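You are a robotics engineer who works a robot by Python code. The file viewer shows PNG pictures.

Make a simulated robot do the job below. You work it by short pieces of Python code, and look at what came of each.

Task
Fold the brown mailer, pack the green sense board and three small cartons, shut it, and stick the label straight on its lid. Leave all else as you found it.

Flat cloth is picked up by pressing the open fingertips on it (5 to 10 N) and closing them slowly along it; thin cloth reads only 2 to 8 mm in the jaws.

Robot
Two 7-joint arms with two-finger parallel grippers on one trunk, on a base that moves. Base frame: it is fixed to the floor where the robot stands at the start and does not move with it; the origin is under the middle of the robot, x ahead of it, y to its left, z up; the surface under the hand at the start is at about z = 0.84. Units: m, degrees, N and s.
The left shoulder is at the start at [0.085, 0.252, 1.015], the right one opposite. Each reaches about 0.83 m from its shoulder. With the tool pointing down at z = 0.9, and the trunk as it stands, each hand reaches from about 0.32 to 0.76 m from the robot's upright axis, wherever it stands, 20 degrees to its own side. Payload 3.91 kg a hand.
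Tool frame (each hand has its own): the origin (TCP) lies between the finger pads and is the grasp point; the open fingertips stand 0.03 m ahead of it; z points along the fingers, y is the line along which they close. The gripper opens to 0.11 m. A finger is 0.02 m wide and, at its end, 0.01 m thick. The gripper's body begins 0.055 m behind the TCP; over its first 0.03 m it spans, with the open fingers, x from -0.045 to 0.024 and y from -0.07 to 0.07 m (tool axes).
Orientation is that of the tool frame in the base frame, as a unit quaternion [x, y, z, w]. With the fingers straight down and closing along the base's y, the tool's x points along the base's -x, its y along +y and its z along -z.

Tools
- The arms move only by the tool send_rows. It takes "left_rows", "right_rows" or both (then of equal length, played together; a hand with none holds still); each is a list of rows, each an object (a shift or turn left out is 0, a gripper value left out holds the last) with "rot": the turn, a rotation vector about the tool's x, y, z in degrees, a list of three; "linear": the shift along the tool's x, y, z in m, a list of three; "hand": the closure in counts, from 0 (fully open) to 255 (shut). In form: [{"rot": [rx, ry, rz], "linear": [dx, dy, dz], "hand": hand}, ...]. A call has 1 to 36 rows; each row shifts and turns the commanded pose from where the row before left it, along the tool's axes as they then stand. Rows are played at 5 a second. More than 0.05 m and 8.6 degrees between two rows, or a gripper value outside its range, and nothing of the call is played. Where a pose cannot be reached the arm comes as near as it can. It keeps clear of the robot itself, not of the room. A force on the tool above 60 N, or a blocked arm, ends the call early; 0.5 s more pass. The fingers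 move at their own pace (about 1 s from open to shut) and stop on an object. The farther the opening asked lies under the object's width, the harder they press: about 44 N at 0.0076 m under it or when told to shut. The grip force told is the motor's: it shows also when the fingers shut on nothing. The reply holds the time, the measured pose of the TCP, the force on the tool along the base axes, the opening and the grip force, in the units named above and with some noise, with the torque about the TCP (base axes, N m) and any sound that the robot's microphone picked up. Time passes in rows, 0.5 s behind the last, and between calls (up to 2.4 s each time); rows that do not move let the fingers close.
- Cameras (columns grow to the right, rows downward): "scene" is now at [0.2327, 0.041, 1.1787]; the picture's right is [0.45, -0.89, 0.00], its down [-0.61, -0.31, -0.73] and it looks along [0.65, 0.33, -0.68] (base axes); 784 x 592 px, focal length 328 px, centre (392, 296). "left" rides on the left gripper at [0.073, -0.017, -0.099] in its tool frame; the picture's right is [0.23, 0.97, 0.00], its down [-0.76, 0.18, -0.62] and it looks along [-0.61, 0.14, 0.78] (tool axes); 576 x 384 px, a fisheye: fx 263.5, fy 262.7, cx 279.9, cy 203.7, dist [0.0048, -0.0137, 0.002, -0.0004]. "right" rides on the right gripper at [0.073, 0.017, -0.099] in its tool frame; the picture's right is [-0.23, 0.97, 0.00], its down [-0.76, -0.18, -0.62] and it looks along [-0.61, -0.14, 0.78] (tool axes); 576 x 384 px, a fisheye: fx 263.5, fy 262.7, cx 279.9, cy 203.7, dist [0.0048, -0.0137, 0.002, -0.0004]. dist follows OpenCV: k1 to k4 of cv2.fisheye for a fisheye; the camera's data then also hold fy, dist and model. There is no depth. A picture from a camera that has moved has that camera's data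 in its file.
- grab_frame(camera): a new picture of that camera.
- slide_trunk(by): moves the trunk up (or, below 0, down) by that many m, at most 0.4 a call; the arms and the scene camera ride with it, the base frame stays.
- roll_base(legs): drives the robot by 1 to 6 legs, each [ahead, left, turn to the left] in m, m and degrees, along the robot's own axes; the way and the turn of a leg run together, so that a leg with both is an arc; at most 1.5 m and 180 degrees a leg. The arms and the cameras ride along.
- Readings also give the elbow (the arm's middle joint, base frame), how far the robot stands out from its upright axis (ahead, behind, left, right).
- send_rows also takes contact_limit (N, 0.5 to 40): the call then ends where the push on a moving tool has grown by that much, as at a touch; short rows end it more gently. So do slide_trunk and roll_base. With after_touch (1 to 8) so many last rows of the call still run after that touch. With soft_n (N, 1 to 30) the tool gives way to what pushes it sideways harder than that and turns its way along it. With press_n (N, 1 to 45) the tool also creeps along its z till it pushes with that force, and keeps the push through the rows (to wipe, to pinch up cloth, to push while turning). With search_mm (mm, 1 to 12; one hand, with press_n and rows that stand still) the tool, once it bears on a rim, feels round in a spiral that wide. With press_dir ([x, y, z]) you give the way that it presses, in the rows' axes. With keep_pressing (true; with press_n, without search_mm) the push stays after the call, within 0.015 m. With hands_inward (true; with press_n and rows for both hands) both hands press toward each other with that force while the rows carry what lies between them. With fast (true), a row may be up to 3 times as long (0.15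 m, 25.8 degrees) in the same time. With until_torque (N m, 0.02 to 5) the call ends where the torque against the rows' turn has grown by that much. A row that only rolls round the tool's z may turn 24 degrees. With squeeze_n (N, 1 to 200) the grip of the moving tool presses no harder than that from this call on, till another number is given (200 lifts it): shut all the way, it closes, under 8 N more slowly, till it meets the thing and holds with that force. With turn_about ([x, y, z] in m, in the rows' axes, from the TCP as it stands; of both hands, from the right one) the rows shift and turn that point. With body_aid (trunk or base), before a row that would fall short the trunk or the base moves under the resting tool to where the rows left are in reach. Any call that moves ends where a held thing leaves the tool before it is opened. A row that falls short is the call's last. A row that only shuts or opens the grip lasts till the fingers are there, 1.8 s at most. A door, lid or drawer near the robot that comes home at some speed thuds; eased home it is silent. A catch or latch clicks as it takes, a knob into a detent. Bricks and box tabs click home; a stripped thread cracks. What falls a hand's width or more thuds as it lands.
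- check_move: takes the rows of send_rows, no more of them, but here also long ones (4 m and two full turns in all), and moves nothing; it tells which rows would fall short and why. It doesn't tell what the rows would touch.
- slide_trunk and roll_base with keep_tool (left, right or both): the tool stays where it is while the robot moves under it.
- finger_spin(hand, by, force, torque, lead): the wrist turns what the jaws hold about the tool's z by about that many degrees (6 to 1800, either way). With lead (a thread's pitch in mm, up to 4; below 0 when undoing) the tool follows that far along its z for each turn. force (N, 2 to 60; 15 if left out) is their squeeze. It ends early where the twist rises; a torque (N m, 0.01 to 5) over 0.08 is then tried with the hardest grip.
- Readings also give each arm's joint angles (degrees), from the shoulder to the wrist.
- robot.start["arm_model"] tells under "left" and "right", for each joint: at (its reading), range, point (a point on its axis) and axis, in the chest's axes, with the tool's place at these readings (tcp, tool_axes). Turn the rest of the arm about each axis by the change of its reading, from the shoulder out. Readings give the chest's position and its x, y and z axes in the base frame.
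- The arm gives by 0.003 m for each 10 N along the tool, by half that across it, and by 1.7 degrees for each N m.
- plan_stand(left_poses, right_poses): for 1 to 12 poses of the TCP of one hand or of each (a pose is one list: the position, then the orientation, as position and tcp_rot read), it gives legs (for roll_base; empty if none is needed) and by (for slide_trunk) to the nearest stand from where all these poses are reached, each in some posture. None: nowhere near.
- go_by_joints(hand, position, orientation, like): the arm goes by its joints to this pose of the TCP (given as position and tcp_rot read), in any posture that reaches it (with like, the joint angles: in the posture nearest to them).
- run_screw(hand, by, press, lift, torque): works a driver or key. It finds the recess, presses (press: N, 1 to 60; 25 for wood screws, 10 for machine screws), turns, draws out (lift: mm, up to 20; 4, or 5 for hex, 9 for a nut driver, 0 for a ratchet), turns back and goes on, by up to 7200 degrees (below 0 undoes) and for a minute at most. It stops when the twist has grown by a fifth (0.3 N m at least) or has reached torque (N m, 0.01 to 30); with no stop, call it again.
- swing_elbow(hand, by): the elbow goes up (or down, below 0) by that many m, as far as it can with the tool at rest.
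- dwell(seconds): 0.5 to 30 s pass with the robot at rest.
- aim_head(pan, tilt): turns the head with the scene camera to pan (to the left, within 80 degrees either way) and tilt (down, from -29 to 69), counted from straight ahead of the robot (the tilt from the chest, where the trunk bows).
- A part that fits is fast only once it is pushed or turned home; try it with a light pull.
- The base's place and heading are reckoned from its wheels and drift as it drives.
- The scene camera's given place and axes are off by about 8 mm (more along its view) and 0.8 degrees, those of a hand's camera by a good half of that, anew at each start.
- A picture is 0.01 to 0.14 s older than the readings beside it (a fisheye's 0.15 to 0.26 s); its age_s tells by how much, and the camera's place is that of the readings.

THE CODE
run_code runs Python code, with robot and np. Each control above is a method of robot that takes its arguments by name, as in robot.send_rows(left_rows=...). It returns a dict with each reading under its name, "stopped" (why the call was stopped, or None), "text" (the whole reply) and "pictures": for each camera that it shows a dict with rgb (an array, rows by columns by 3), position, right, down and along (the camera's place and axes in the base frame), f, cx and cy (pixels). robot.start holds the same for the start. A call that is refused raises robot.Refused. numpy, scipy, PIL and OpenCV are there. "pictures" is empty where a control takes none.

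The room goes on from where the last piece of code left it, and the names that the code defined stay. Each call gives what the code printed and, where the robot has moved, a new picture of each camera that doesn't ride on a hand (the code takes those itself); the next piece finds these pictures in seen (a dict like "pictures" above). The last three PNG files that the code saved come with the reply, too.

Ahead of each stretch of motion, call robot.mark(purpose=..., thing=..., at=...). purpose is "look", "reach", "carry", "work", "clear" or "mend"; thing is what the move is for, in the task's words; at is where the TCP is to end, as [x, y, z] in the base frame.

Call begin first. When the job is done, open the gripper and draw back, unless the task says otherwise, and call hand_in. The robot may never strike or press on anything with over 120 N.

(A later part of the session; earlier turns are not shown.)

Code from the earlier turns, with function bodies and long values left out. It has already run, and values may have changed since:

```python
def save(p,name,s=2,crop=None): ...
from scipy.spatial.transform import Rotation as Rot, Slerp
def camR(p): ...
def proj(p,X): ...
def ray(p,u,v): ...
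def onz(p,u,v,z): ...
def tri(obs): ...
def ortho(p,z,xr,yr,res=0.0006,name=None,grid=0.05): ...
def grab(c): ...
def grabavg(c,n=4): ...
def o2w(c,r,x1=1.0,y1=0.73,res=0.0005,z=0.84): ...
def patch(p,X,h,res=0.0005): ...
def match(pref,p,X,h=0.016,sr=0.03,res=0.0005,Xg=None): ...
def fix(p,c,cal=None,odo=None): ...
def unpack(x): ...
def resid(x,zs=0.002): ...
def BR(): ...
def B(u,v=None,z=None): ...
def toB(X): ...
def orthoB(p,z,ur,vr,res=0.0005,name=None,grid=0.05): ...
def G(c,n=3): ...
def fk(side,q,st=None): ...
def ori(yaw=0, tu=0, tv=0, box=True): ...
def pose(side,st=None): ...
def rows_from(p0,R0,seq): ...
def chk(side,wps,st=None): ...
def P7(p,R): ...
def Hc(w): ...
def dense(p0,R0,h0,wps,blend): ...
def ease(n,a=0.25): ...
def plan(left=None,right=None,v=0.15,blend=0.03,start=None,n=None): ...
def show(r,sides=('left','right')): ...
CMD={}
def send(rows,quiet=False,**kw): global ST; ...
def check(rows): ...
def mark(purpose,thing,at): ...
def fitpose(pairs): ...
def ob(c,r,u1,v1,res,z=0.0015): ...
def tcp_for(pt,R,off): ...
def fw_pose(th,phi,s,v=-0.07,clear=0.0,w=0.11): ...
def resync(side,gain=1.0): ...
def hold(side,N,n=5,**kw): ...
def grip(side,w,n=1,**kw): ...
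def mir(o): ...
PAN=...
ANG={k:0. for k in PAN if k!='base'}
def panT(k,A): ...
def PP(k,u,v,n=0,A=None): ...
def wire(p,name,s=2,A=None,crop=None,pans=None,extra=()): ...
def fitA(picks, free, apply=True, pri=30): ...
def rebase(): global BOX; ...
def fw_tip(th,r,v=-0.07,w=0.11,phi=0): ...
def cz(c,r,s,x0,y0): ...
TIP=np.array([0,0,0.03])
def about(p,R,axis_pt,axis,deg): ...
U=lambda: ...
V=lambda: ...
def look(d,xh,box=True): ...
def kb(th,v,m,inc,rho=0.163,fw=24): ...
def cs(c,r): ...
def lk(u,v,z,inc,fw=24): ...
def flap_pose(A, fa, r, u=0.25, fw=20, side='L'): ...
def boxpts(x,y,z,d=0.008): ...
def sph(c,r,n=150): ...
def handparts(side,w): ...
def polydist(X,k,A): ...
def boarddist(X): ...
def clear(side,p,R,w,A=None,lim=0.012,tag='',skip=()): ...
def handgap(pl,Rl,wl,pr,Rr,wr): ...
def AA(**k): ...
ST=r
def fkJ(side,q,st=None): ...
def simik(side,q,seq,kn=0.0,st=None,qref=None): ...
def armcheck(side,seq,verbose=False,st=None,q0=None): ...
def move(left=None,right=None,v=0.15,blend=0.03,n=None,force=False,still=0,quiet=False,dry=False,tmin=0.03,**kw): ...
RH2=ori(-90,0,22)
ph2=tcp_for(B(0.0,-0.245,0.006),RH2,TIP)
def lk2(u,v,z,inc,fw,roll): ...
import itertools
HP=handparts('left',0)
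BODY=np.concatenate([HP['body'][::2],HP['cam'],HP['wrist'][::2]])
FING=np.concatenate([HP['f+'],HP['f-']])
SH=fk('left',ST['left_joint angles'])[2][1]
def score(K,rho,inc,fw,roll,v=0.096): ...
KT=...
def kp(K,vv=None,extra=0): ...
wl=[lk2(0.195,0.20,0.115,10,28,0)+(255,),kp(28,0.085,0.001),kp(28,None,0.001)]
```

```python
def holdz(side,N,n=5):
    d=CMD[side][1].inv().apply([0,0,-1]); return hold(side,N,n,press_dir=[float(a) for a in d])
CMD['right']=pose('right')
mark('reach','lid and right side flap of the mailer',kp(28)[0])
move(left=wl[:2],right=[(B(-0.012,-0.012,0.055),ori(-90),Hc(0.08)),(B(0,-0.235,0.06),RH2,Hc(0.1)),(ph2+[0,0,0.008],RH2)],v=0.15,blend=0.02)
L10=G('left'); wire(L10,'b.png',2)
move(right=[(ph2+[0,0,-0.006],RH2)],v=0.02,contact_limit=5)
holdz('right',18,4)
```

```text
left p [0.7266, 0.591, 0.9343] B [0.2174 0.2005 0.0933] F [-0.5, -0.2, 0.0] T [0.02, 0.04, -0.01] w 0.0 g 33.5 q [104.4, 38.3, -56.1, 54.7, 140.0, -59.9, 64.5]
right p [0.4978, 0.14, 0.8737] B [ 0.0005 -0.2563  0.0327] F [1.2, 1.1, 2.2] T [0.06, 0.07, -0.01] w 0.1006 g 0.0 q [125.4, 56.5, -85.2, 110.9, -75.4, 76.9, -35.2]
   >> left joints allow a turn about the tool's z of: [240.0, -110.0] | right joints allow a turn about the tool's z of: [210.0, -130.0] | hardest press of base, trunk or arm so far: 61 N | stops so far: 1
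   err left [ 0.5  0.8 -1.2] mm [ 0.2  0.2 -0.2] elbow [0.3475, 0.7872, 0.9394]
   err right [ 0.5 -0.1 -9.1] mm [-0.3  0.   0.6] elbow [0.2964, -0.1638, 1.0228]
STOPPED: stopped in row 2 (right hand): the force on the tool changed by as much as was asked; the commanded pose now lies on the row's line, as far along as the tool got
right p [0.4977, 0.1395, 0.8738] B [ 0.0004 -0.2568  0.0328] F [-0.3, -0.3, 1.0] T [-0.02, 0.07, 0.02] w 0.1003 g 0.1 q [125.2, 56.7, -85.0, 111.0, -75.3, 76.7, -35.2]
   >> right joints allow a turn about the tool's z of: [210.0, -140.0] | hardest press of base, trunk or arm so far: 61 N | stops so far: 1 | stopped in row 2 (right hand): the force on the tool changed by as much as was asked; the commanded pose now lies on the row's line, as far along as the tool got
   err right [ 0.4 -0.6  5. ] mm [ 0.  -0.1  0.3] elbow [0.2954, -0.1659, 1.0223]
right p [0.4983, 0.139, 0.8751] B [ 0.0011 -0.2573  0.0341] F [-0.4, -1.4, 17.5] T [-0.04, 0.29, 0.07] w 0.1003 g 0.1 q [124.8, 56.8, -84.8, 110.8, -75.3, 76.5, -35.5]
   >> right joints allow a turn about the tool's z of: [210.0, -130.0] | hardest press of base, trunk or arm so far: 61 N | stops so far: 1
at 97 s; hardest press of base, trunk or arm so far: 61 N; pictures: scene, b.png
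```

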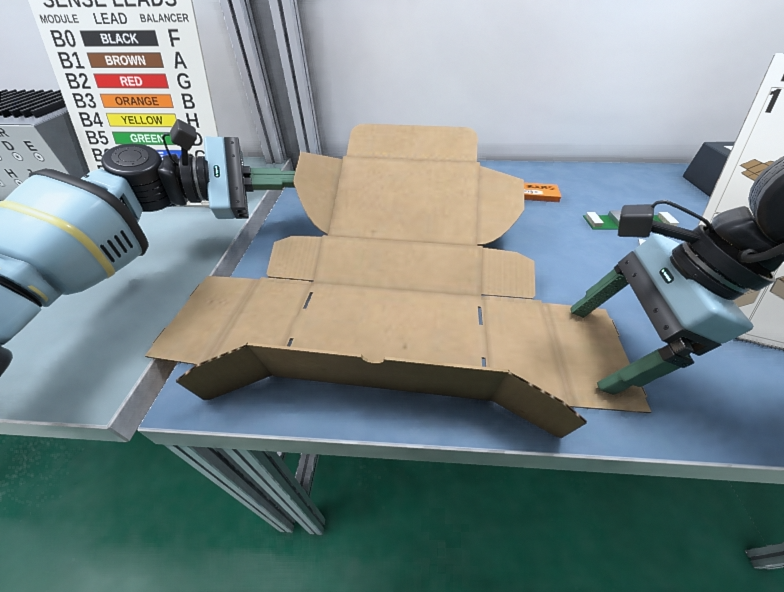

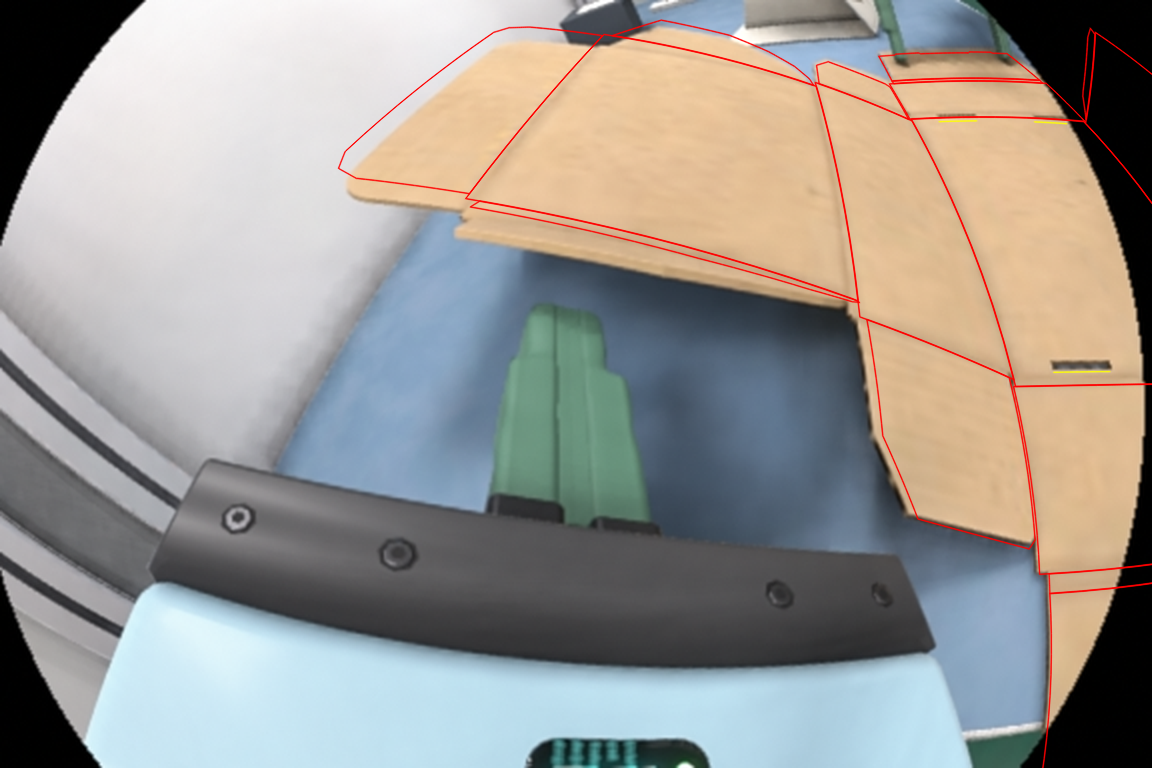

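```python
def resync(side,gain=1.0):
    p,R=pose(side); F=np.array(ST[side+'_force']); F=np.where(np.abs(F)>1.5,F,0)
    pm=p-F*np.array([0.0002,0.0002,0.00045])
    if gain>=1 or side not in CMD: CMD[side]=(pm,R)
    else:
        pc,Rc=CMD[side]; CMD[side]=(pc+gain*(pm-pc),Rc*Rot.from_rotvec(gain*(Rc.inv()*R).as_rotvec()))
resync('right')
S=G('scene')
fitA([(L10,'DL',0.280,0.184,456,235),(L10,'lid',0.311,0.1135,462,209),(L10,'KL',0.140,0.196,907,515),(L10,'lid',0.311,-0.1135,604,43),(L10,'base',0.042,0.1185,1082,366),(S,'DL',0.280,0.184,598,304),(S,'IL',-0.073,0.287,292,711),(S,'IR',-0.073,-0.287,1301,822),(S,'base',0.042,-0.1185,961,631),(S,'base',0.042,0.1185,616,600),(S,'F',-0.157,0.122,494,690),(S,'F',-0.157,-0.122,1017,742),(S,'FL',-0.139,0.196,355,760),(S,'FR',-0.139,-0.196,1172,841)],['K','lid','DL','du','dv','rz','F','FL','FR'])
rebase(); wire(L10,'b.png',2)
```

```text
{'K': 28.6, 'lid': -2.1, 'DL': 33.7, 'du': 0.8, 'dv': -0.4, 'rz': -0.4, 'F': 79.2, 'FL': -29.0, 'FR': -23.9} res px [2.5 2.3 0.4 0.7 2.6 1.4 0.9 0.7 1.1 1.1 0.4 0.5 0.  0.2]
BOX [0.5048 0.3958 0.841 ] -1.9021636536435753
at 97 s; hardest press of base, trunk or arm so far: 61 N; pictures: b.png
```

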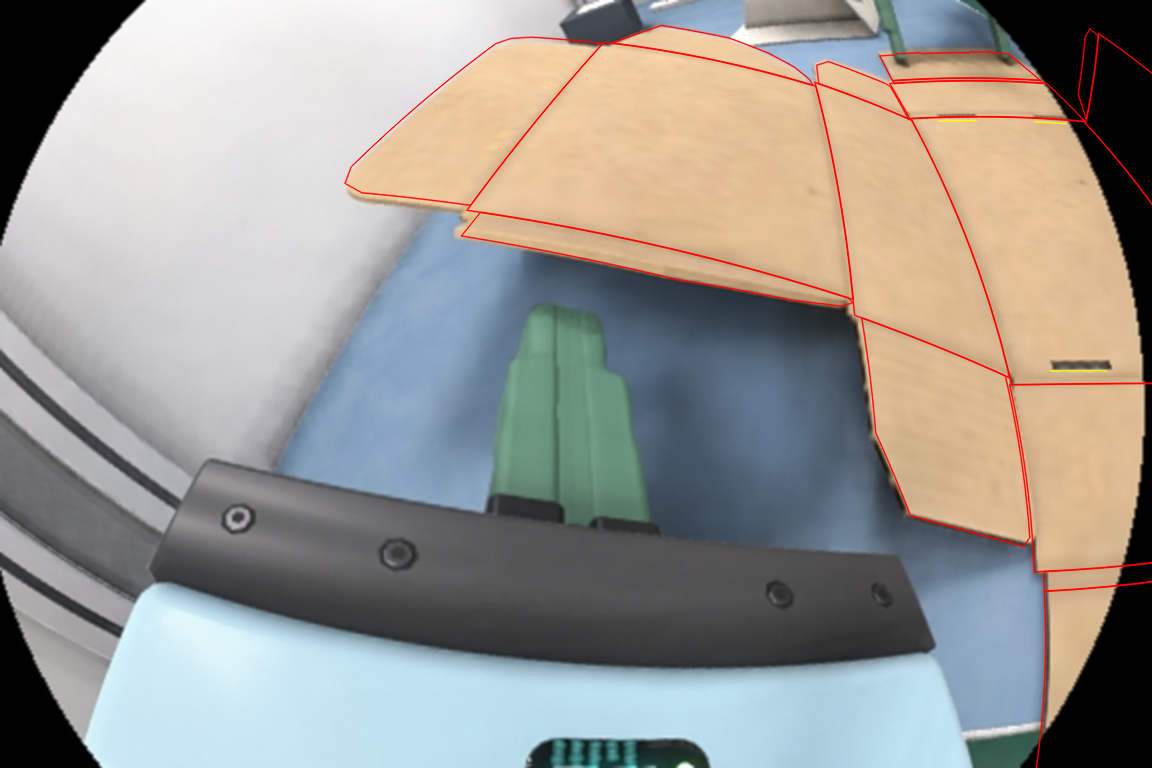

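```python
w0=kp(28,None,0.0035)
wps=[(w0[0]+[0,0,0],w0[1])]
wps=[kp(28,0.04,0.004),w0]+[kp(K) for K in range(33,104,5)]
mark('work','back wall of the brown mailer',wps[-1][0])
move(left=wps,v=0.11,blend=0.006,still=2); show(ST,['right'])
ANG.update(K=100,lid=3)
S=G('scene'); L10=G('left')
wire(S,'a.png'); wire(L10,'b.png',2)
```

```text
left p [0.5685, 0.5097, 0.9931] B [0.0599 0.1159 0.1521] F [0.7, -0.8, 1.3] T [-0.03, -0.04, 0.07] w 0.0 g 34.1 q [108.5, 45.7, -54.2, 88.5, 127.2, -73.4, 37.4]
   >> left joints allow a turn about the tool's z of: [220.0, -150.0] | hardest press of base, trunk or arm so far: 61 N | stops so far: 1
   err left [-0.4 -0.8 -0.3] mm [-0.  -0.2  0. ] elbow [0.3283, 0.8235, 0.9626]
right p [0.4983, 0.139, 0.8751] B [ 0.002  -0.2569  0.0341] F [-0.4, -1.6, 18.0] T [0.02, 0.25, -0.01] w 0.1005 g 0.0 q [125.0, 56.8, -84.7, 110.9, -75.1, 76.7, -35.4]
   >> left joints allow a turn about the tool's z of: [220.0, -150.0] | hardest press of base, trunk or arm so far: 61 N | stops so far: 1
at 102 s; hardest press of base, trunk or arm so far: 61 N; pictures: scene, a.png, b.png
```

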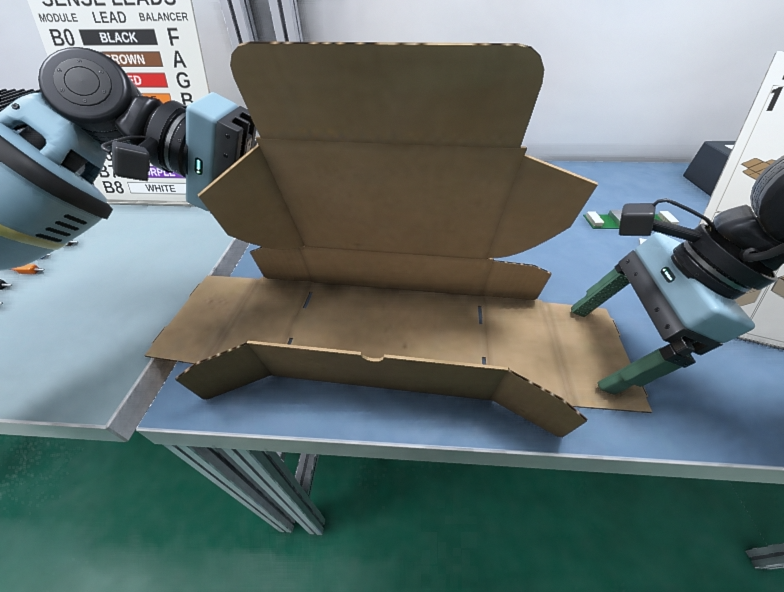

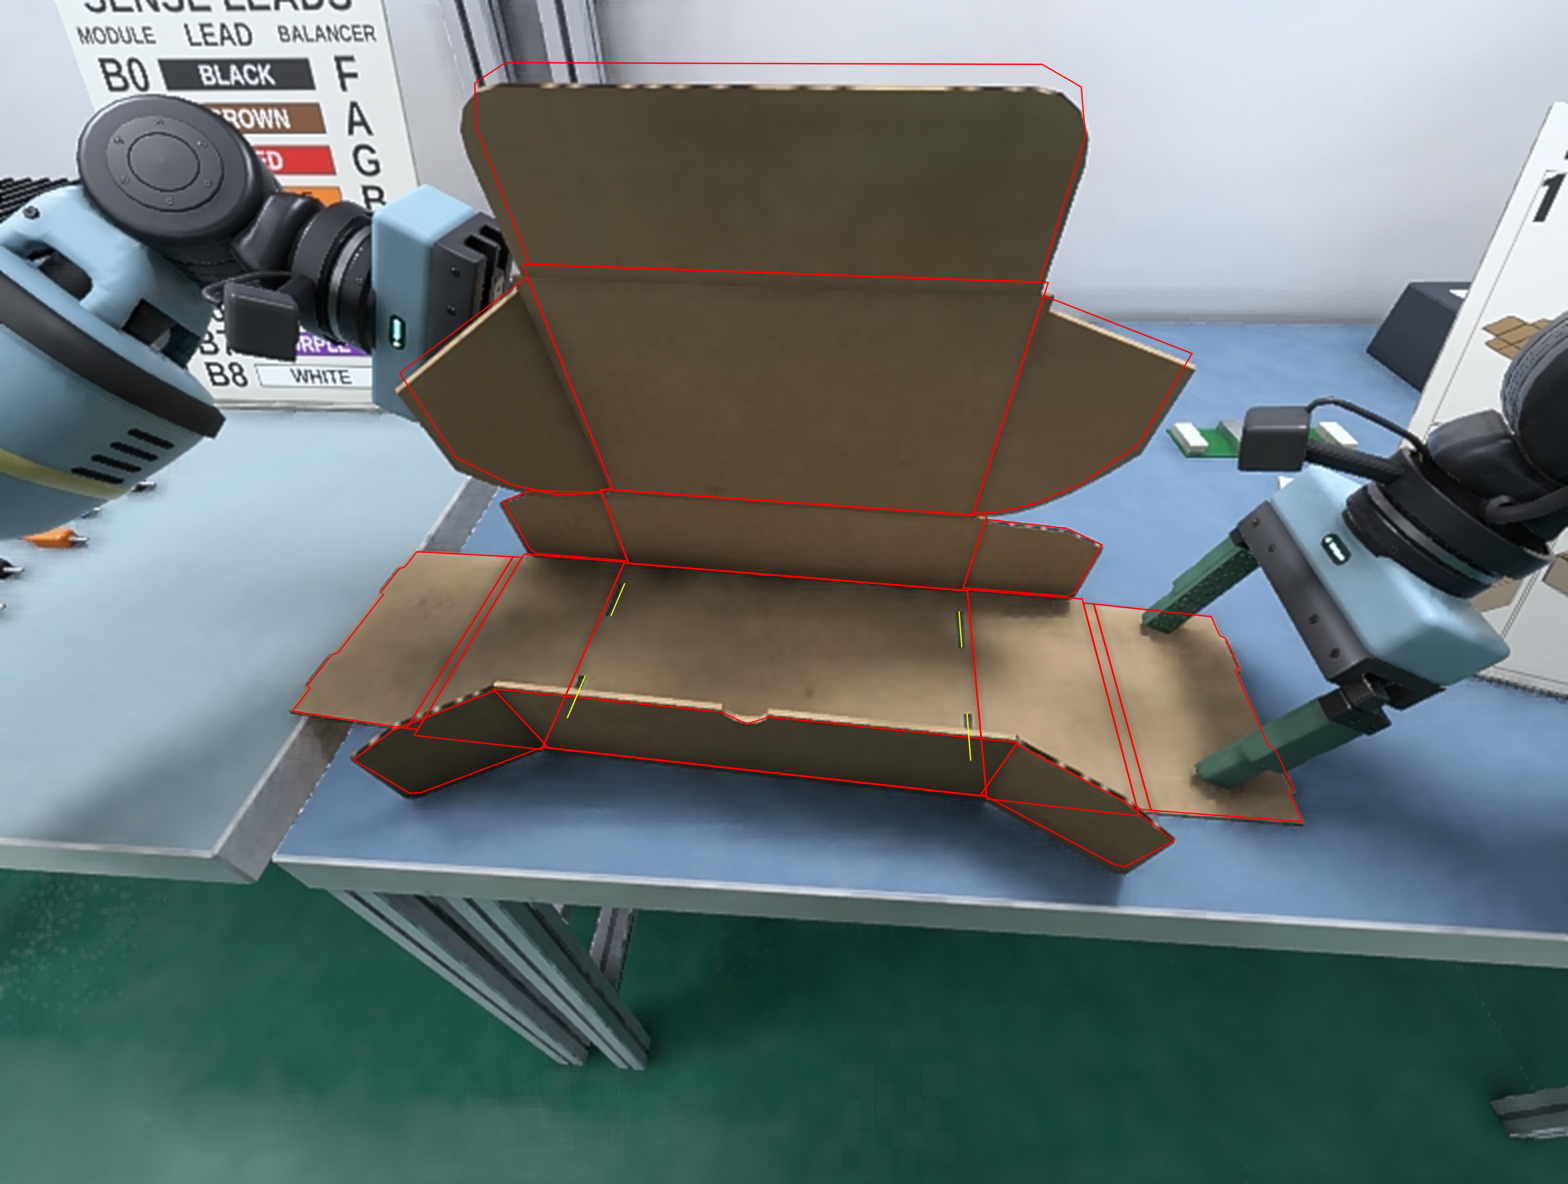

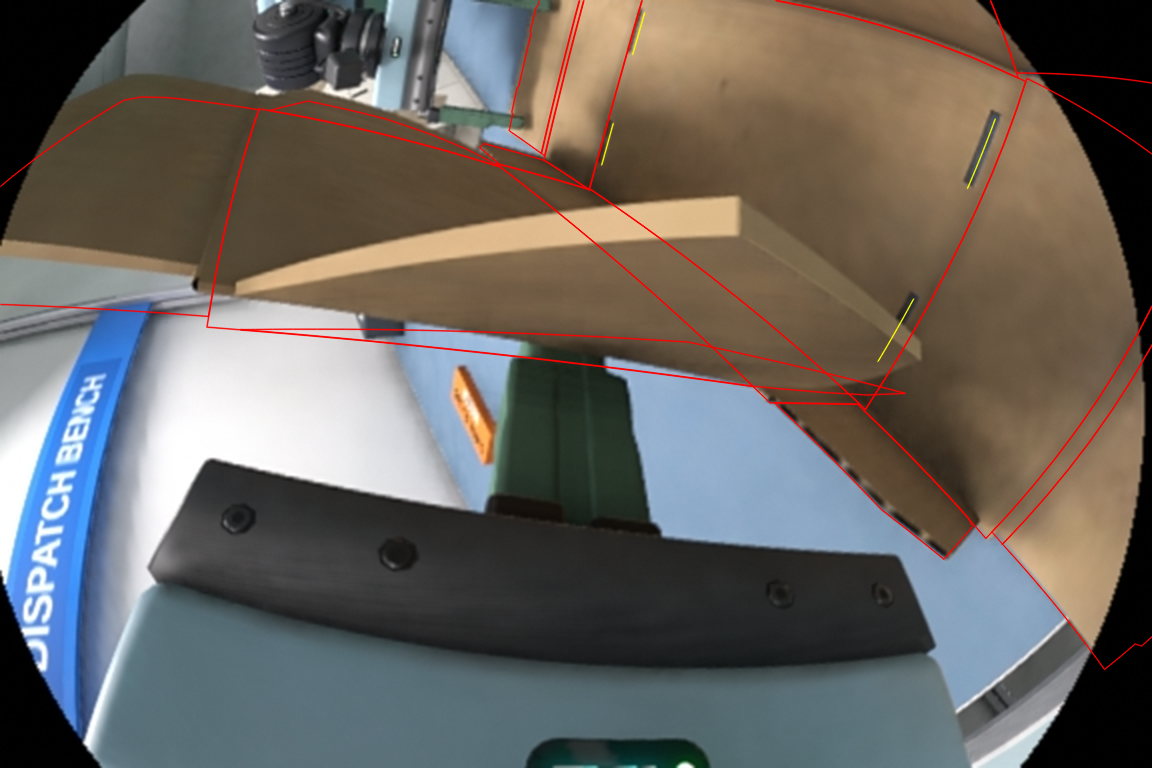

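```python
KT=np.array([(90,0.145,20,0,0,0.09),(103,0.138,27,0,0,0.09),(125,0.112,42,0,0,0.085),(152,0.084,55,0,0,0.08)])
for K in(110,125,140,152): clear('left',*kp(K),0,AA(K=K,lid=0),tag=K,skip=('lid',)); clear('right',*pose('right'),0.1,AA(K=K,lid=0),skip=('IR',))
wps=[kp(K) for K in range(107,153,5)]
mark('work','back wall of the brown mailer',wps[-1][0])
move(left=wps,v=0.08,blend=0.006,still=4); show(ST,['right'])
ANG.update(K=152,lid=0)
S=G('scene'); L10=G('left'); R10=G('right')
wire(R10,'a.png'); wire(L10,'b.png',2)
```

```text
110 left f+/DL 5, f-/DL 9
 right f+/table 3, f-/table 2
125 left f+/DL 11
 right f+/table 3, f-/table 2
140 left clear
 right f+/table 3, f-/table 2
152 left f+/K 6, f-/K 12
 right f+/table 3, f-/table 2
left p [0.5136, 0.495, 0.9249] B [0.0055 0.0994 0.0839] F [-8.6, 6.7, 22.3] T [-0.05, 0.45, -0.14] w 0.0 g 34.2 q [115.0, 47.2, -66.6, 104.1, 108.5, -78.8, 54.2]
   >> left joints allow a turn about the tool's z of: [230.0, -120.0] | hardest press of base, trunk or arm so far: 61 N | stops so far: 1
   err left [-4.4  2.2  9.4] mm [-0.3  0.3 -0.1] elbow [0.3275, 0.8267, 0.9891]
right p [0.4982, 0.139, 0.8751] B [ 0.0019 -0.2569  0.0341] F [4.4, -1.2, 17.1] T [0.01, 0.35, 0.1] w 0.1005 g 0.1 q [124.7, 56.7, -84.8, 110.5, -75.3, 76.5, -35.7]
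   >> left joints allow a turn about the tool's z of: [230.0, -120.0] | hardest press of base, trunk or arm so far: 61 N | stops so far: 1
at 107 s; hardest press of base, trunk or arm so far: 61 N; pictures: scene, a.png, b.png
```

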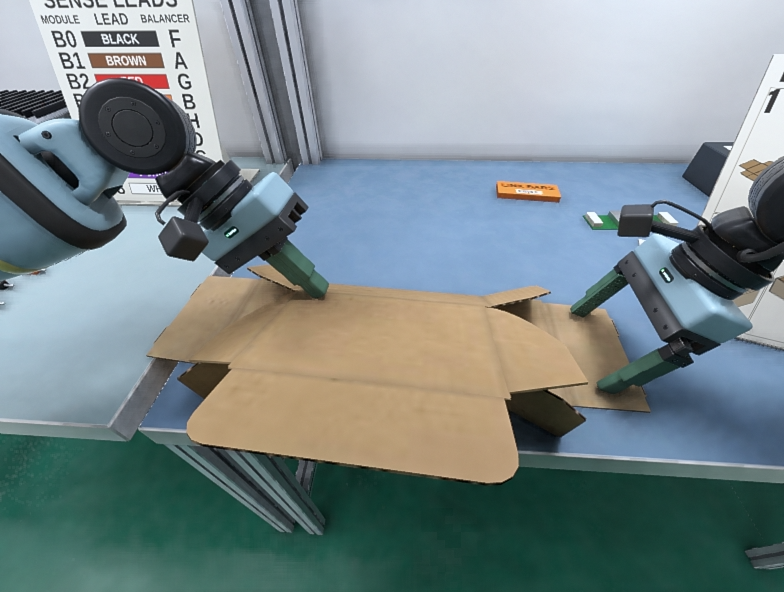

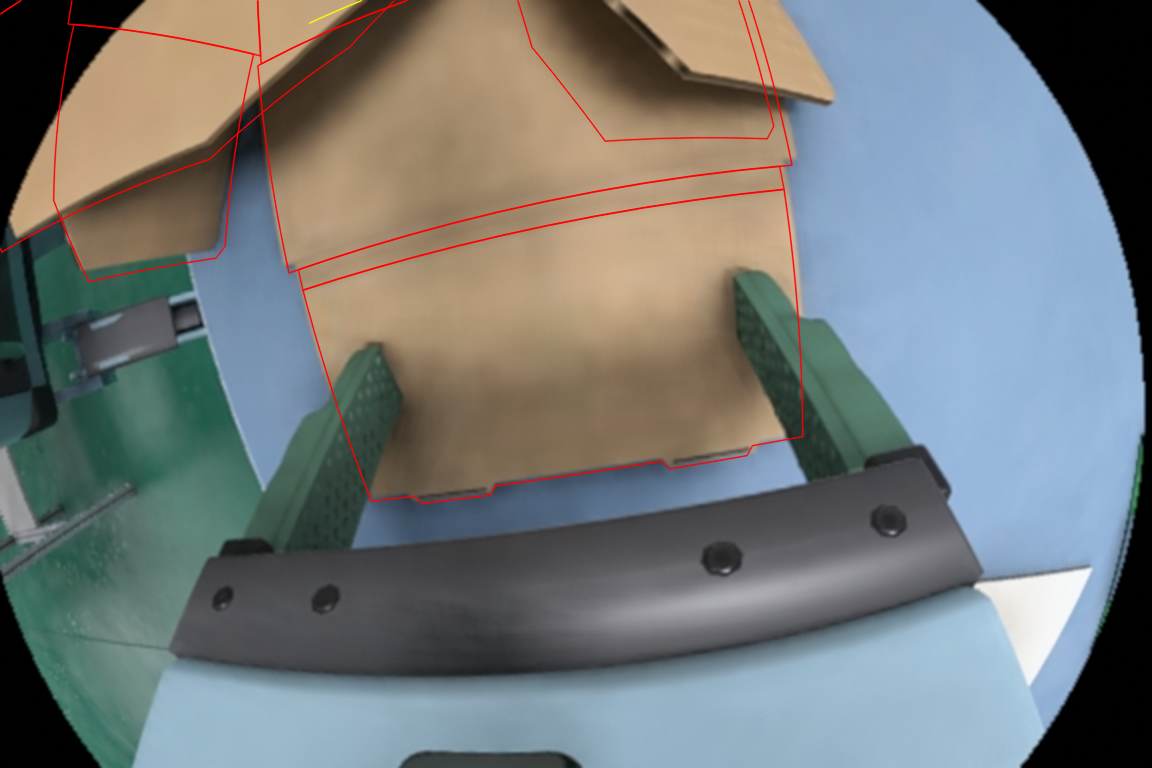

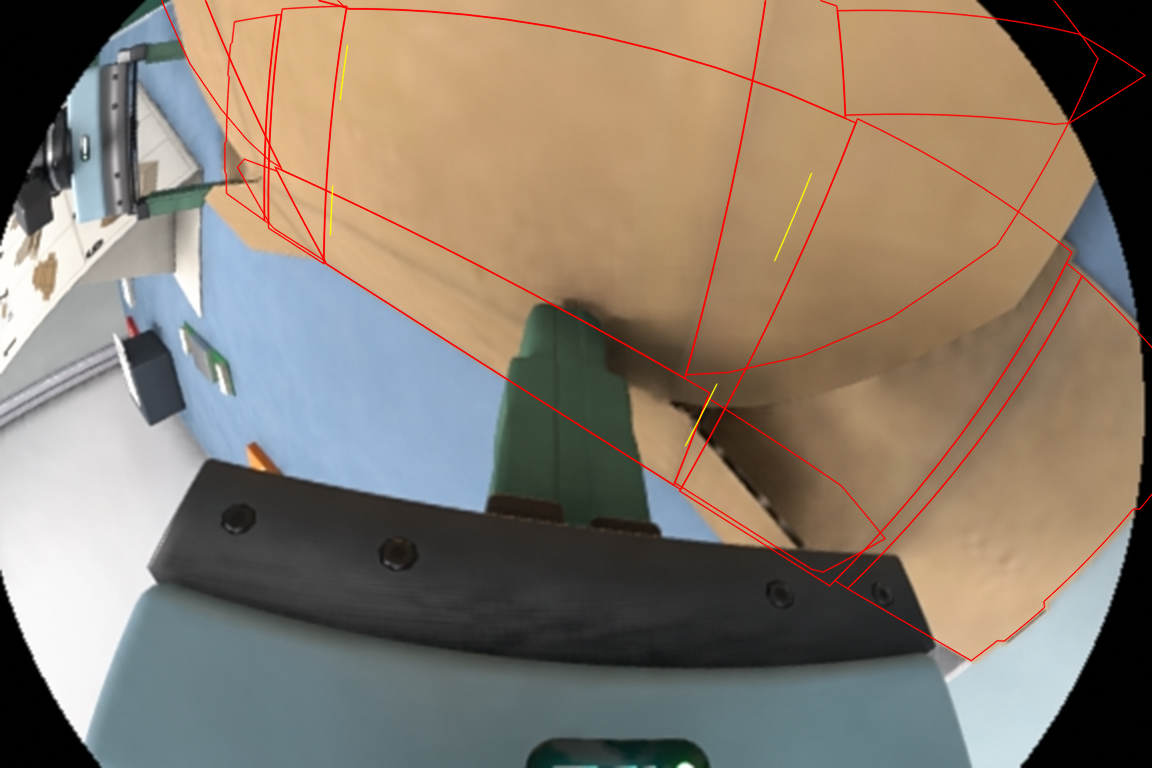

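```python
fitA([(R10,'KR',0.140,-0.196,687,74),(R10,'KR',0.084,-0.195,832,101),(S,'KR',0.140,-0.196,1079,572),(S,'K',0.158,-0.122,972,592),(S,'lid',0.311,-0.1135,1021,797),(S,'lid',0.311,0.1135,463,737)],['K','lid','KR'],apply=False)
KT=np.array([(65,0.135,24,4,0,0.094),(90,0.13,28,0,0,0.09),(103,0.125,32,0,0,0.09),(125,0.112,42,0,0,0.085),(152,0.084,55,0,0,0.08)])
wps=[kp(K) for K in(140,125,110,95,82,72)]
p,R=wps[-1]; wps.append((p-R.apply([0,0,0.11]),R))
mark('clear','lid of the brown mailer',wps[-1][0])
move(left=wps,v=0.13,blend=0.015,still=1)
ANG.update(K=70,lid=0,KL=-25,KR=-25,DL=15)
S=G('scene'); L10=G('left'); R10=G('right')
wire(S,'a.png'); wire(L10,'b.png',2)
```

```text
{'K': 145.6, 'lid': 15.1, 'KR': -19.7} res px [ 1.3  3.9 10.6 12.5  2.4  0.5]
left p [0.6469, 0.6066, 1.0229] B [0.135  0.2154 0.1819] F [-1.5, 0.1, 0.6] T [0.02, 0.01, -0.01] w 0.0 g 33.8 q [116.6, 39.5, -52.3, 55.8, 127.8, -91.0, 22.9]
   >> left joints allow a turn about the tool's z of: [200.0, -160.0] | hardest press of base, trunk or arm so far: 61 N | stops so far: 1
   err left [ 1.9 -4.1  0.6] mm [ 0.4 -0.3  0.1] elbow [0.3553, 0.7953, 1.001]
at 111 s; hardest press of base, trunk or arm so far: 61 N; pictures: scene, a.png, b.png
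```

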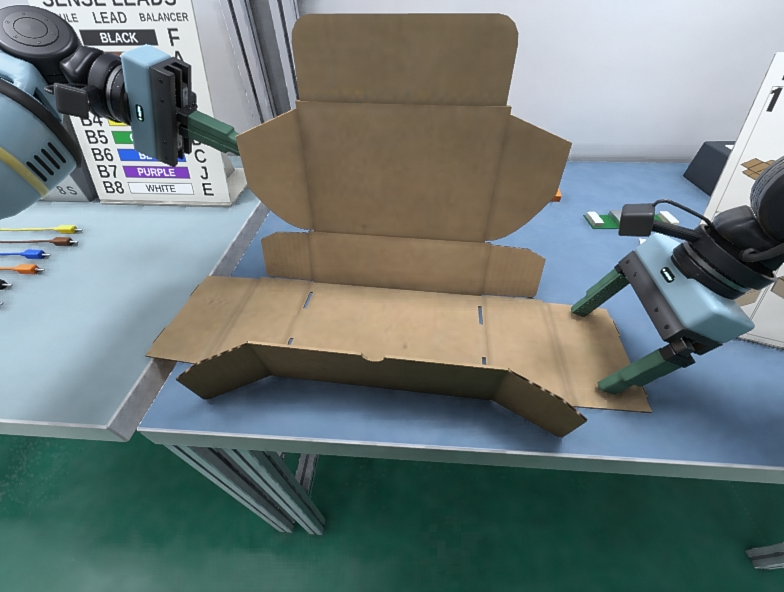

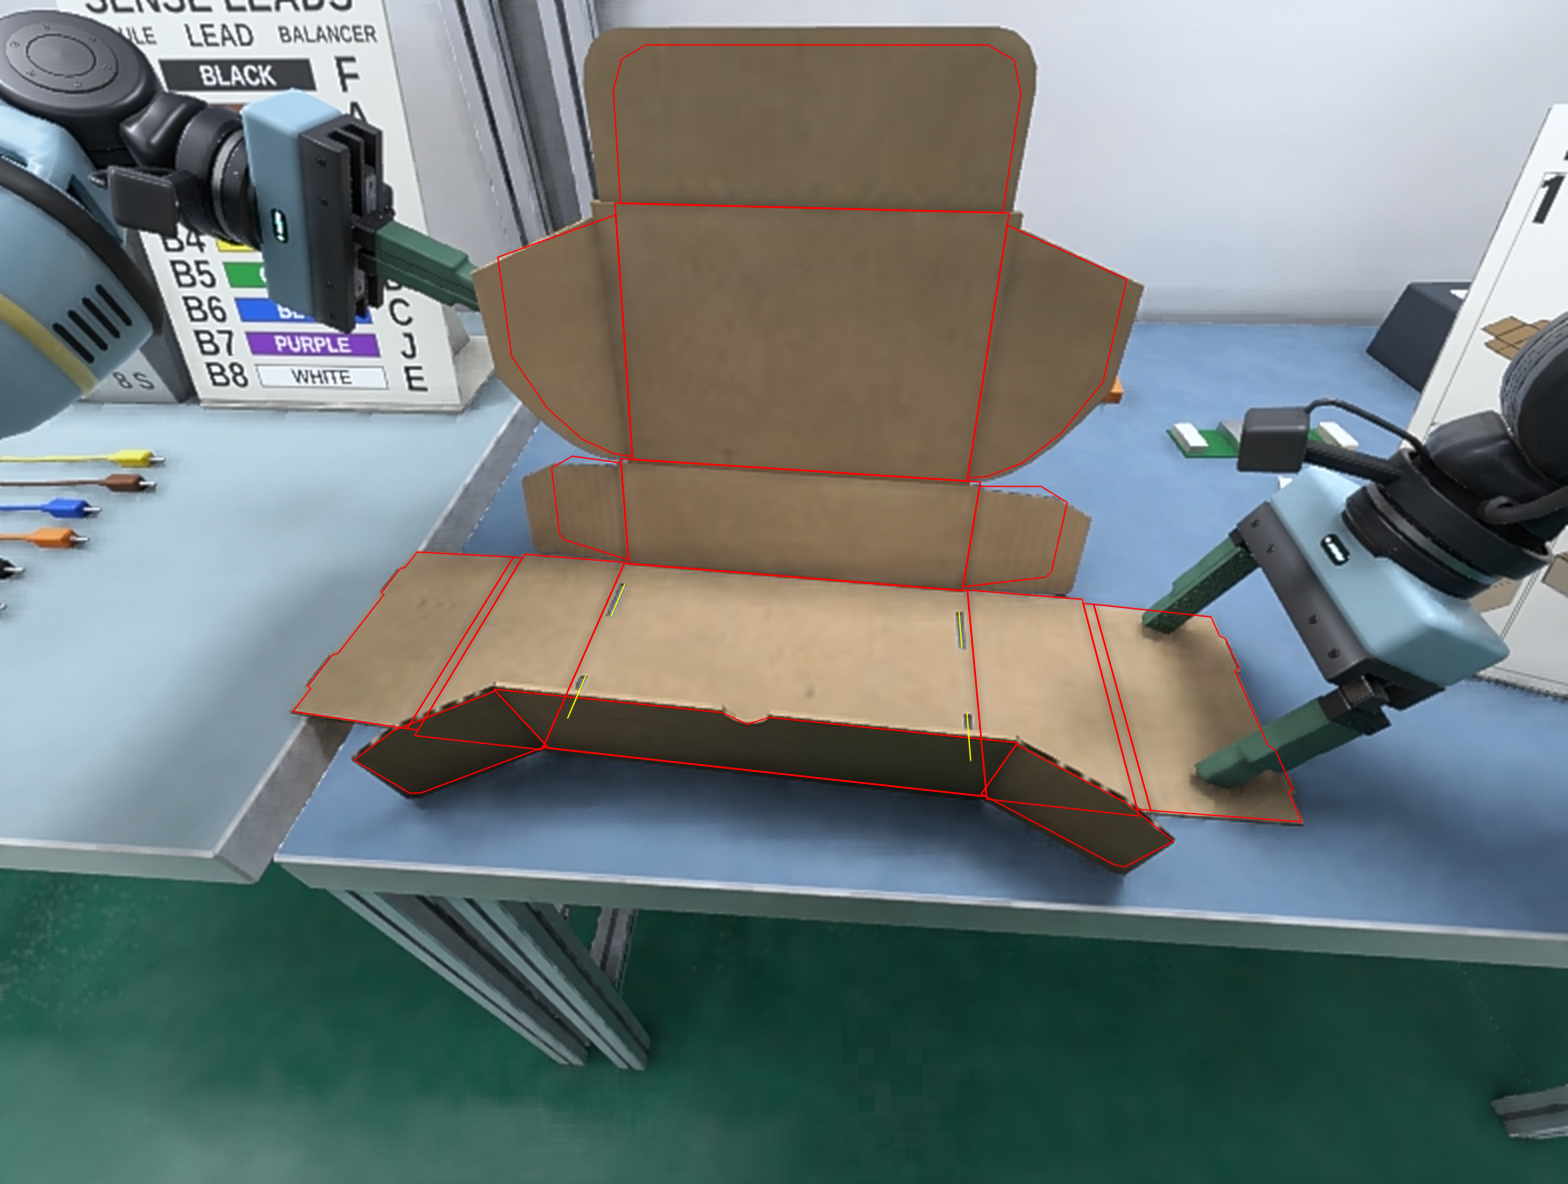

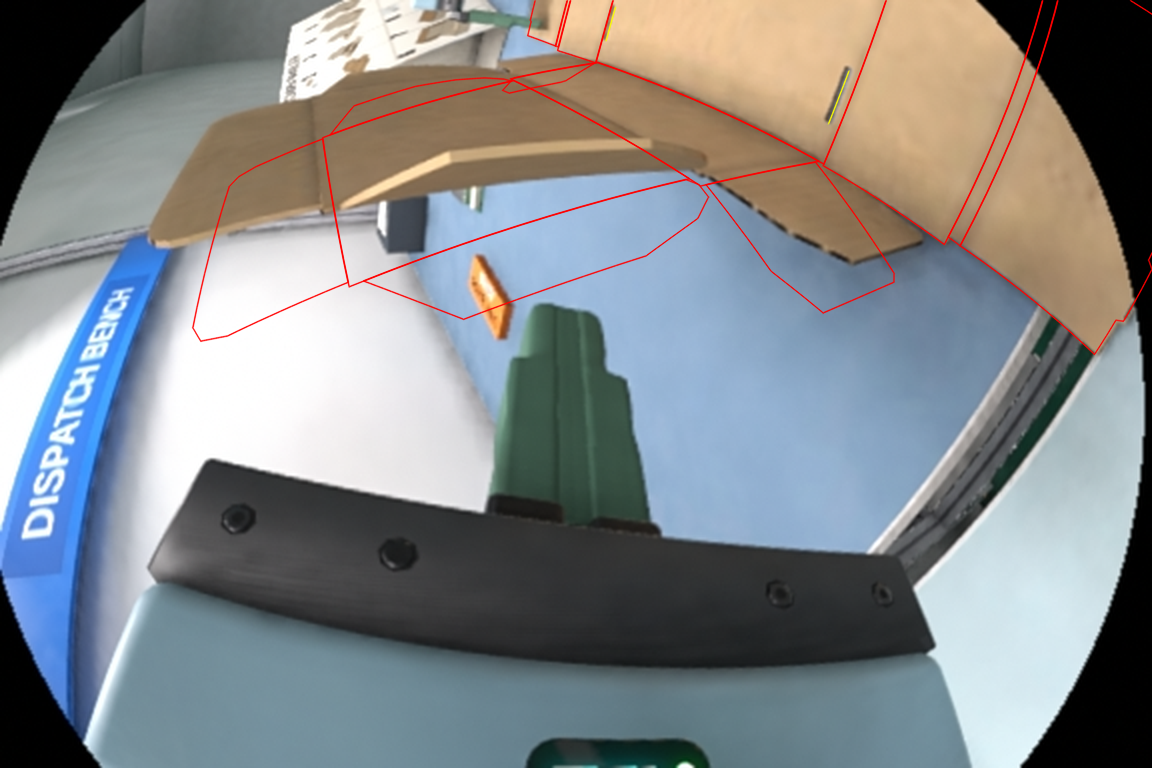

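```python
ANG.update(K=75,lid=5,KL=0,KR=0,DL=30)
fitA([(L10,'KL',0.140,0.196,853,262),(L10,'KL',0.084,0.195,921,241),(L10,'DL',0.280,0.184,450,156),(L10,'DL',0.224,0.184,651,143),(L10,'lid',0.311,0.1135,322,210),(L10,'K',0.158,0.122,703,174),
(S,'KL',0.140,0.196,523,478),(S,'KR',0.140,-0.196,1090,518),(S,'DL',0.280,0.184,474,270),(S,'DR',0.280,-0.184,1142,285),(S,'lid',0.311,0.1135,593,201),(S,'lid',0.311,-0.1135,1021,213),(S,'T',0.385,0.09,618,28),(S,'T',0.385,-0.09,1003,28),(S,'K',0.158,-0.122,981,484),(S,'K',0.158,0.122,620,460)],['K','lid','KL','KR','DL','DR','T'])
wire(S,'a.png')
```

```text
{'K': 74.2, 'lid': 6.0, 'KL': -3.6, 'KR': -1.4, 'DL': 28.6, 'DR': -0.2, 'T': -4.6} res px [1.  0.1 1.  2.6 2.  0.8 0.9 1.  2.  1.1 0.4 0.9 1.7 2.3 0.1 1.3]
at 111 s; hardest press of base, trunk or arm so far: 61 N; pictures: a.png
```

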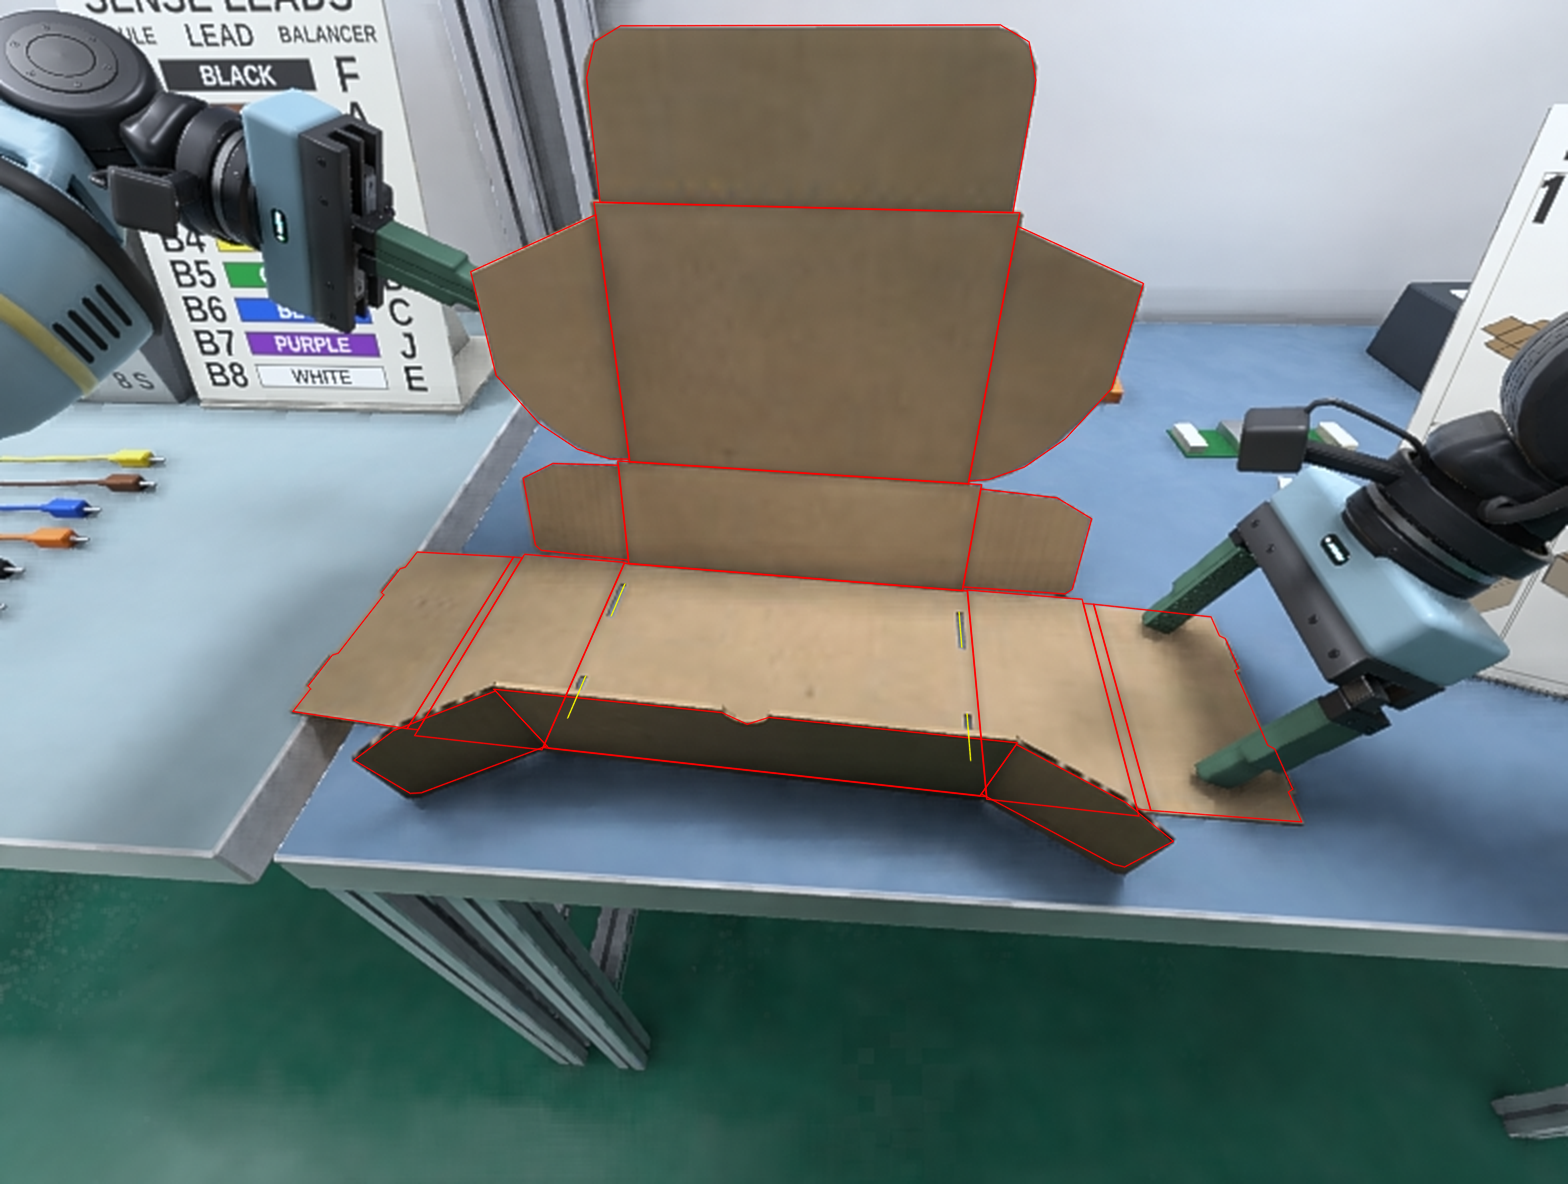

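```python
def inpoly(Q,k,m=0.0):
    o=np.array(PAN[k][3]); ins=np.zeros(len(Q),bool)
    for a,b in zip(o,np.roll(o,-1,0)):
        if a[1]!=b[1]: ins^=((a[1]>Q[:,1])!=(b[1]>Q[:,1]))&(Q[:,0]<a[0]+(Q[:,1]-a[1])*(b[0]-a[0])/(b[1]-a[1]))
    return ins
def touch(k,A,uv,R,off,cloud,gap=0.0):
    # TCP pose with tool point off over flat point uv, and the cloud just touching the panel's outer face
    Rp,tp=panT(k,A); p=tcp_for(Rp@np.array([uv[0],uv[1],0])+tp,R,off)
    Q=(p+R.apply(cloud)-tp)@Rp; ins=inpoly(Q,k); m=Q[ins,2].max()+0.001+gap
    return p-Rp[:,2]*m,R
def lkR(sg,inc,fw,roll=0):
    i=np.radians(inc); f=np.radians(fw); a=np.radians(roll)
    return look([np.cos(i)*np.sin(f),-sg*np.cos(i)*np.cos(f),-np.sin(i)],[-np.cos(a),0,np.sin(a)])
FT=FING[FING[:,2]>-0.02]
ET=np.array([(-5,-28,45,80,0.106),(20,-20,45,86,0.106),(45,-10,45,86,0.107),(90,6,48,78,0.108),(130,28,52,72,0.108),(168,48,55,68,0.108)])
def kear(al,sg=1,gap=0,r=0.052):
    fw,inc,K,uu=[np.interp(al,ET[:,0],ET[:,i]) for i in range(1,5)]
    k='KL' if sg>0 else 'KR'; A=AA(K=K,**{k:al})
    return touch(k,A,(uu,sg*(0.122+r)),lkR(sg,inc,fw),TIP,FT,gap),A
for al in(-5,20,45,70,90,110,130,150,168):
    w,A=kear(al); clear('left',*w,0,A,tag=(al,toB(w[0]+w[1].apply(TIP)).round(3)),lim=0.012)
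w0,_=kear(-5,gap=0.018); clear('left',*w0,0)
pre=(w0[0]+BR().apply([0.005,0.045,0.05]),w0[1]); clear('left',*pre,0)
wl=[pre,w0]+[kear(a)[0] for a in range(-5,169,10)]+[kear(168)[0]]
move(left=wl,dry=True,blend=0.01,v=0.1)
```

```text
(-5, array([0.099, 0.173, 0.025])) left f+/KL 1, f-/KL 1
(20, array([0.075, 0.175, 0.028])) left f+/KL 4, f-/KL 1
(45, array([0.053, 0.168, 0.031])) left f+/KL 6, f-/KL 1, body/DL 4
(70, array([0.039, 0.151, 0.036])) left f+/KL 8, f-/KL 1, body/DL 0
(90, array([0.034, 0.131, 0.04 ])) left f+/KL 8, f-/KL 1, body/DL 0
(110, array([0.036, 0.113, 0.043])) left f+/KL 8, f-/KL 1
(130, array([0.044, 0.096, 0.043])) left f+/KL 6, f-/KL 1
(150, array([0.057, 0.082, 0.04 ])) left f+/KL 4, f-/KL 1
(168, array([0.073, 0.073, 0.035])) left f+/K 10, f+/KL 1, f-/K 11, f-/KL 1
 left clear
 left clear
  arm left table 0.098 board 0.489 q [ 170.   29. -143.  111.  109.  -22.   68.] elbow [0.31  0.75  1.213] maxerr 0.0021
  hand-board 0.407
30 rows; left hand would fall short: row 10 (row 10: joint 6 at its end (1 is at the shoulder); short by 0.005 m and 2.0 degrees; another posture of the arm reaches the last pose; with body_aid the robot looks for a place from which the rows are in reach)
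at 111 s; hardest press of base, trunk or arm so far: 61 N; pictures: scene
```

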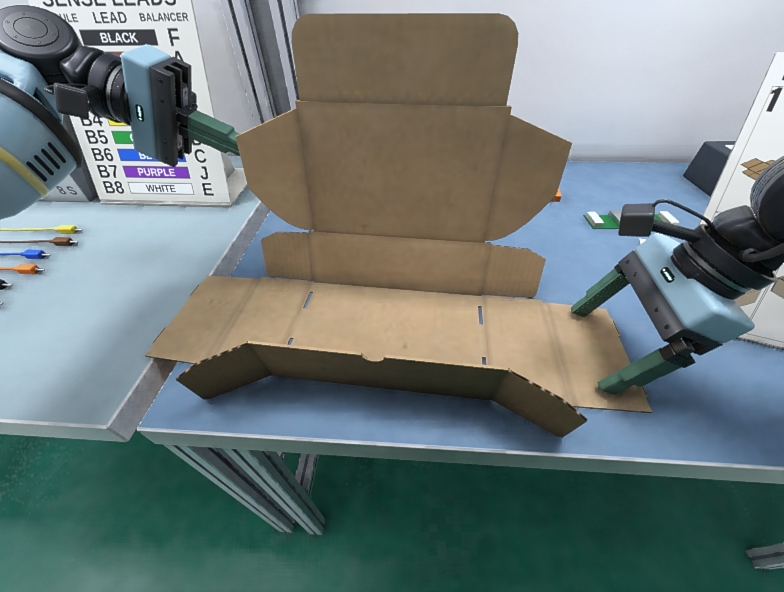

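```python
ET=np.array([(-5,-6,40,80,0.102),(20,0,40,88,0.104),(45,14,40,88,0.105),(70,28,42,84,0.106),(90,34,45,78,0.107),(130,44,50,72,0.108),(168,52,55,68,0.108)])
for al in(-5,20,45,70,90,110,130,150,168):
    w,A=kear(al); clear('left',*w,0,A,tag=(al,toB(w[0]+w[1].apply(TIP)).round(3)),lim=0.012)
w0,_=kear(-5,gap=0.016); clear('left',*w0,0)
pre=(w0[0]+BR().apply([0.005,0.045,0.05]),w0[1]); clear('left',*pre,0)
wl=[pre,w0]+[kear(a)[0] for a in range(-5,169,10)]+[kear(168)[0]]
move(left=wl,dry=True,blend=0.01,v=0.1)
```

```text
(-5, array([0.103, 0.172, 0.02 ])) left f+/table 12, f+/KL 3, f-/KL 1
(20, array([0.074, 0.175, 0.026])) left f+/KL 3, f-/KL 1
(45, array([0.053, 0.168, 0.028])) left f+/KL 6, f-/KL 1
(70, array([0.038, 0.152, 0.032])) left f+/KL 8, f-/KL 1, body/DL 4
(90, array([0.034, 0.133, 0.039])) left f+/KL 9, f-/KL 1
(110, array([0.036, 0.112, 0.042])) left f+/KL 8, f-/KL 1
(130, array([0.044, 0.096, 0.043])) left f+/KL 7, f-/KL 1
(150, array([0.057, 0.082, 0.04 ])) left f+/KL 4, f-/KL 1
(168, array([0.073, 0.073, 0.035])) left f+/K 10, f+/KL 1, f-/K 12, f-/KL 1
 left f+/table 9
 left clear
  arm left table 0.051 board 0.484 q [114.  43. -70. 112.  72. -74.  71.] elbow [0.341 0.81  0.979] maxerr 0.0001
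  hand-board 0.403
27 rows; every row is in reach
at 111 s; hardest press of base, trunk or arm so far: 61 N; pictures: scene
```

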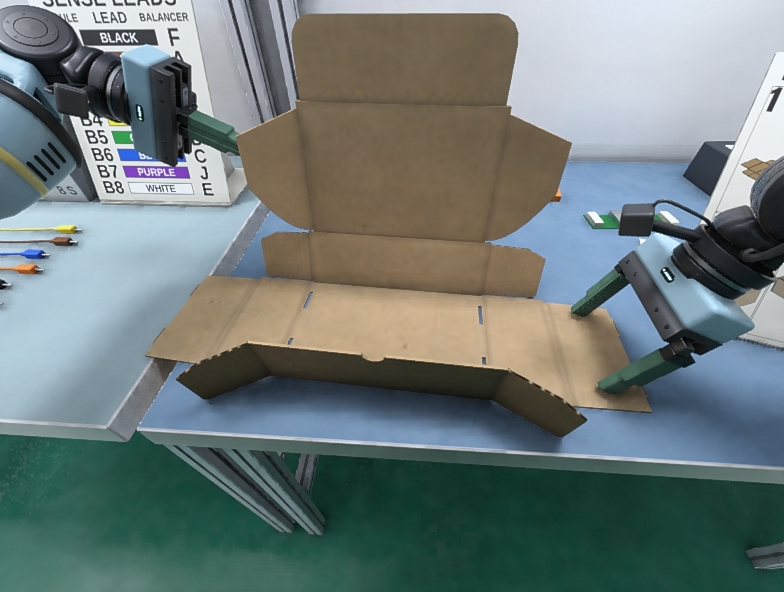

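```python
w0=(w0[0]+[0,0,0.004],w0[1])
wl=[pre,w0]+[kear(a)[0] for a in range(-5,169,10)]
mark('work','left back ear of the mailer',wl[-1][0])
move(left=wl,blend=0.008,v=0.1,still=3)
ANG.update(K=68,KL=165)
S=G('scene'); L10=G('left')
wire(S,'a.png'); wire(L10,'b.png',2)
```

```text
left p [0.5652, 0.4786, 0.9022] B [0.0576 0.0847 0.0612] F [-0.5, 0.9, 0.8] T [0.0, 0.02, 0.0] w 0.0 g 33.8 q [114.0, 43.9, -70.0, 112.9, 71.8, -72.8, 71.4]
   >> left joints allow a turn about the tool's z of: [250.0, -130.0] | hardest press of base, trunk or arm so far: 61 N | stops so far: 1
   err left [1.1 0.  1. ] mm [ 0.1 -0.1 -0.1] elbow [0.3418, 0.8147, 0.9794]
at 117 s; hardest press of base, trunk or arm so far: 61 N; pictures: scene, a.png, b.png
```

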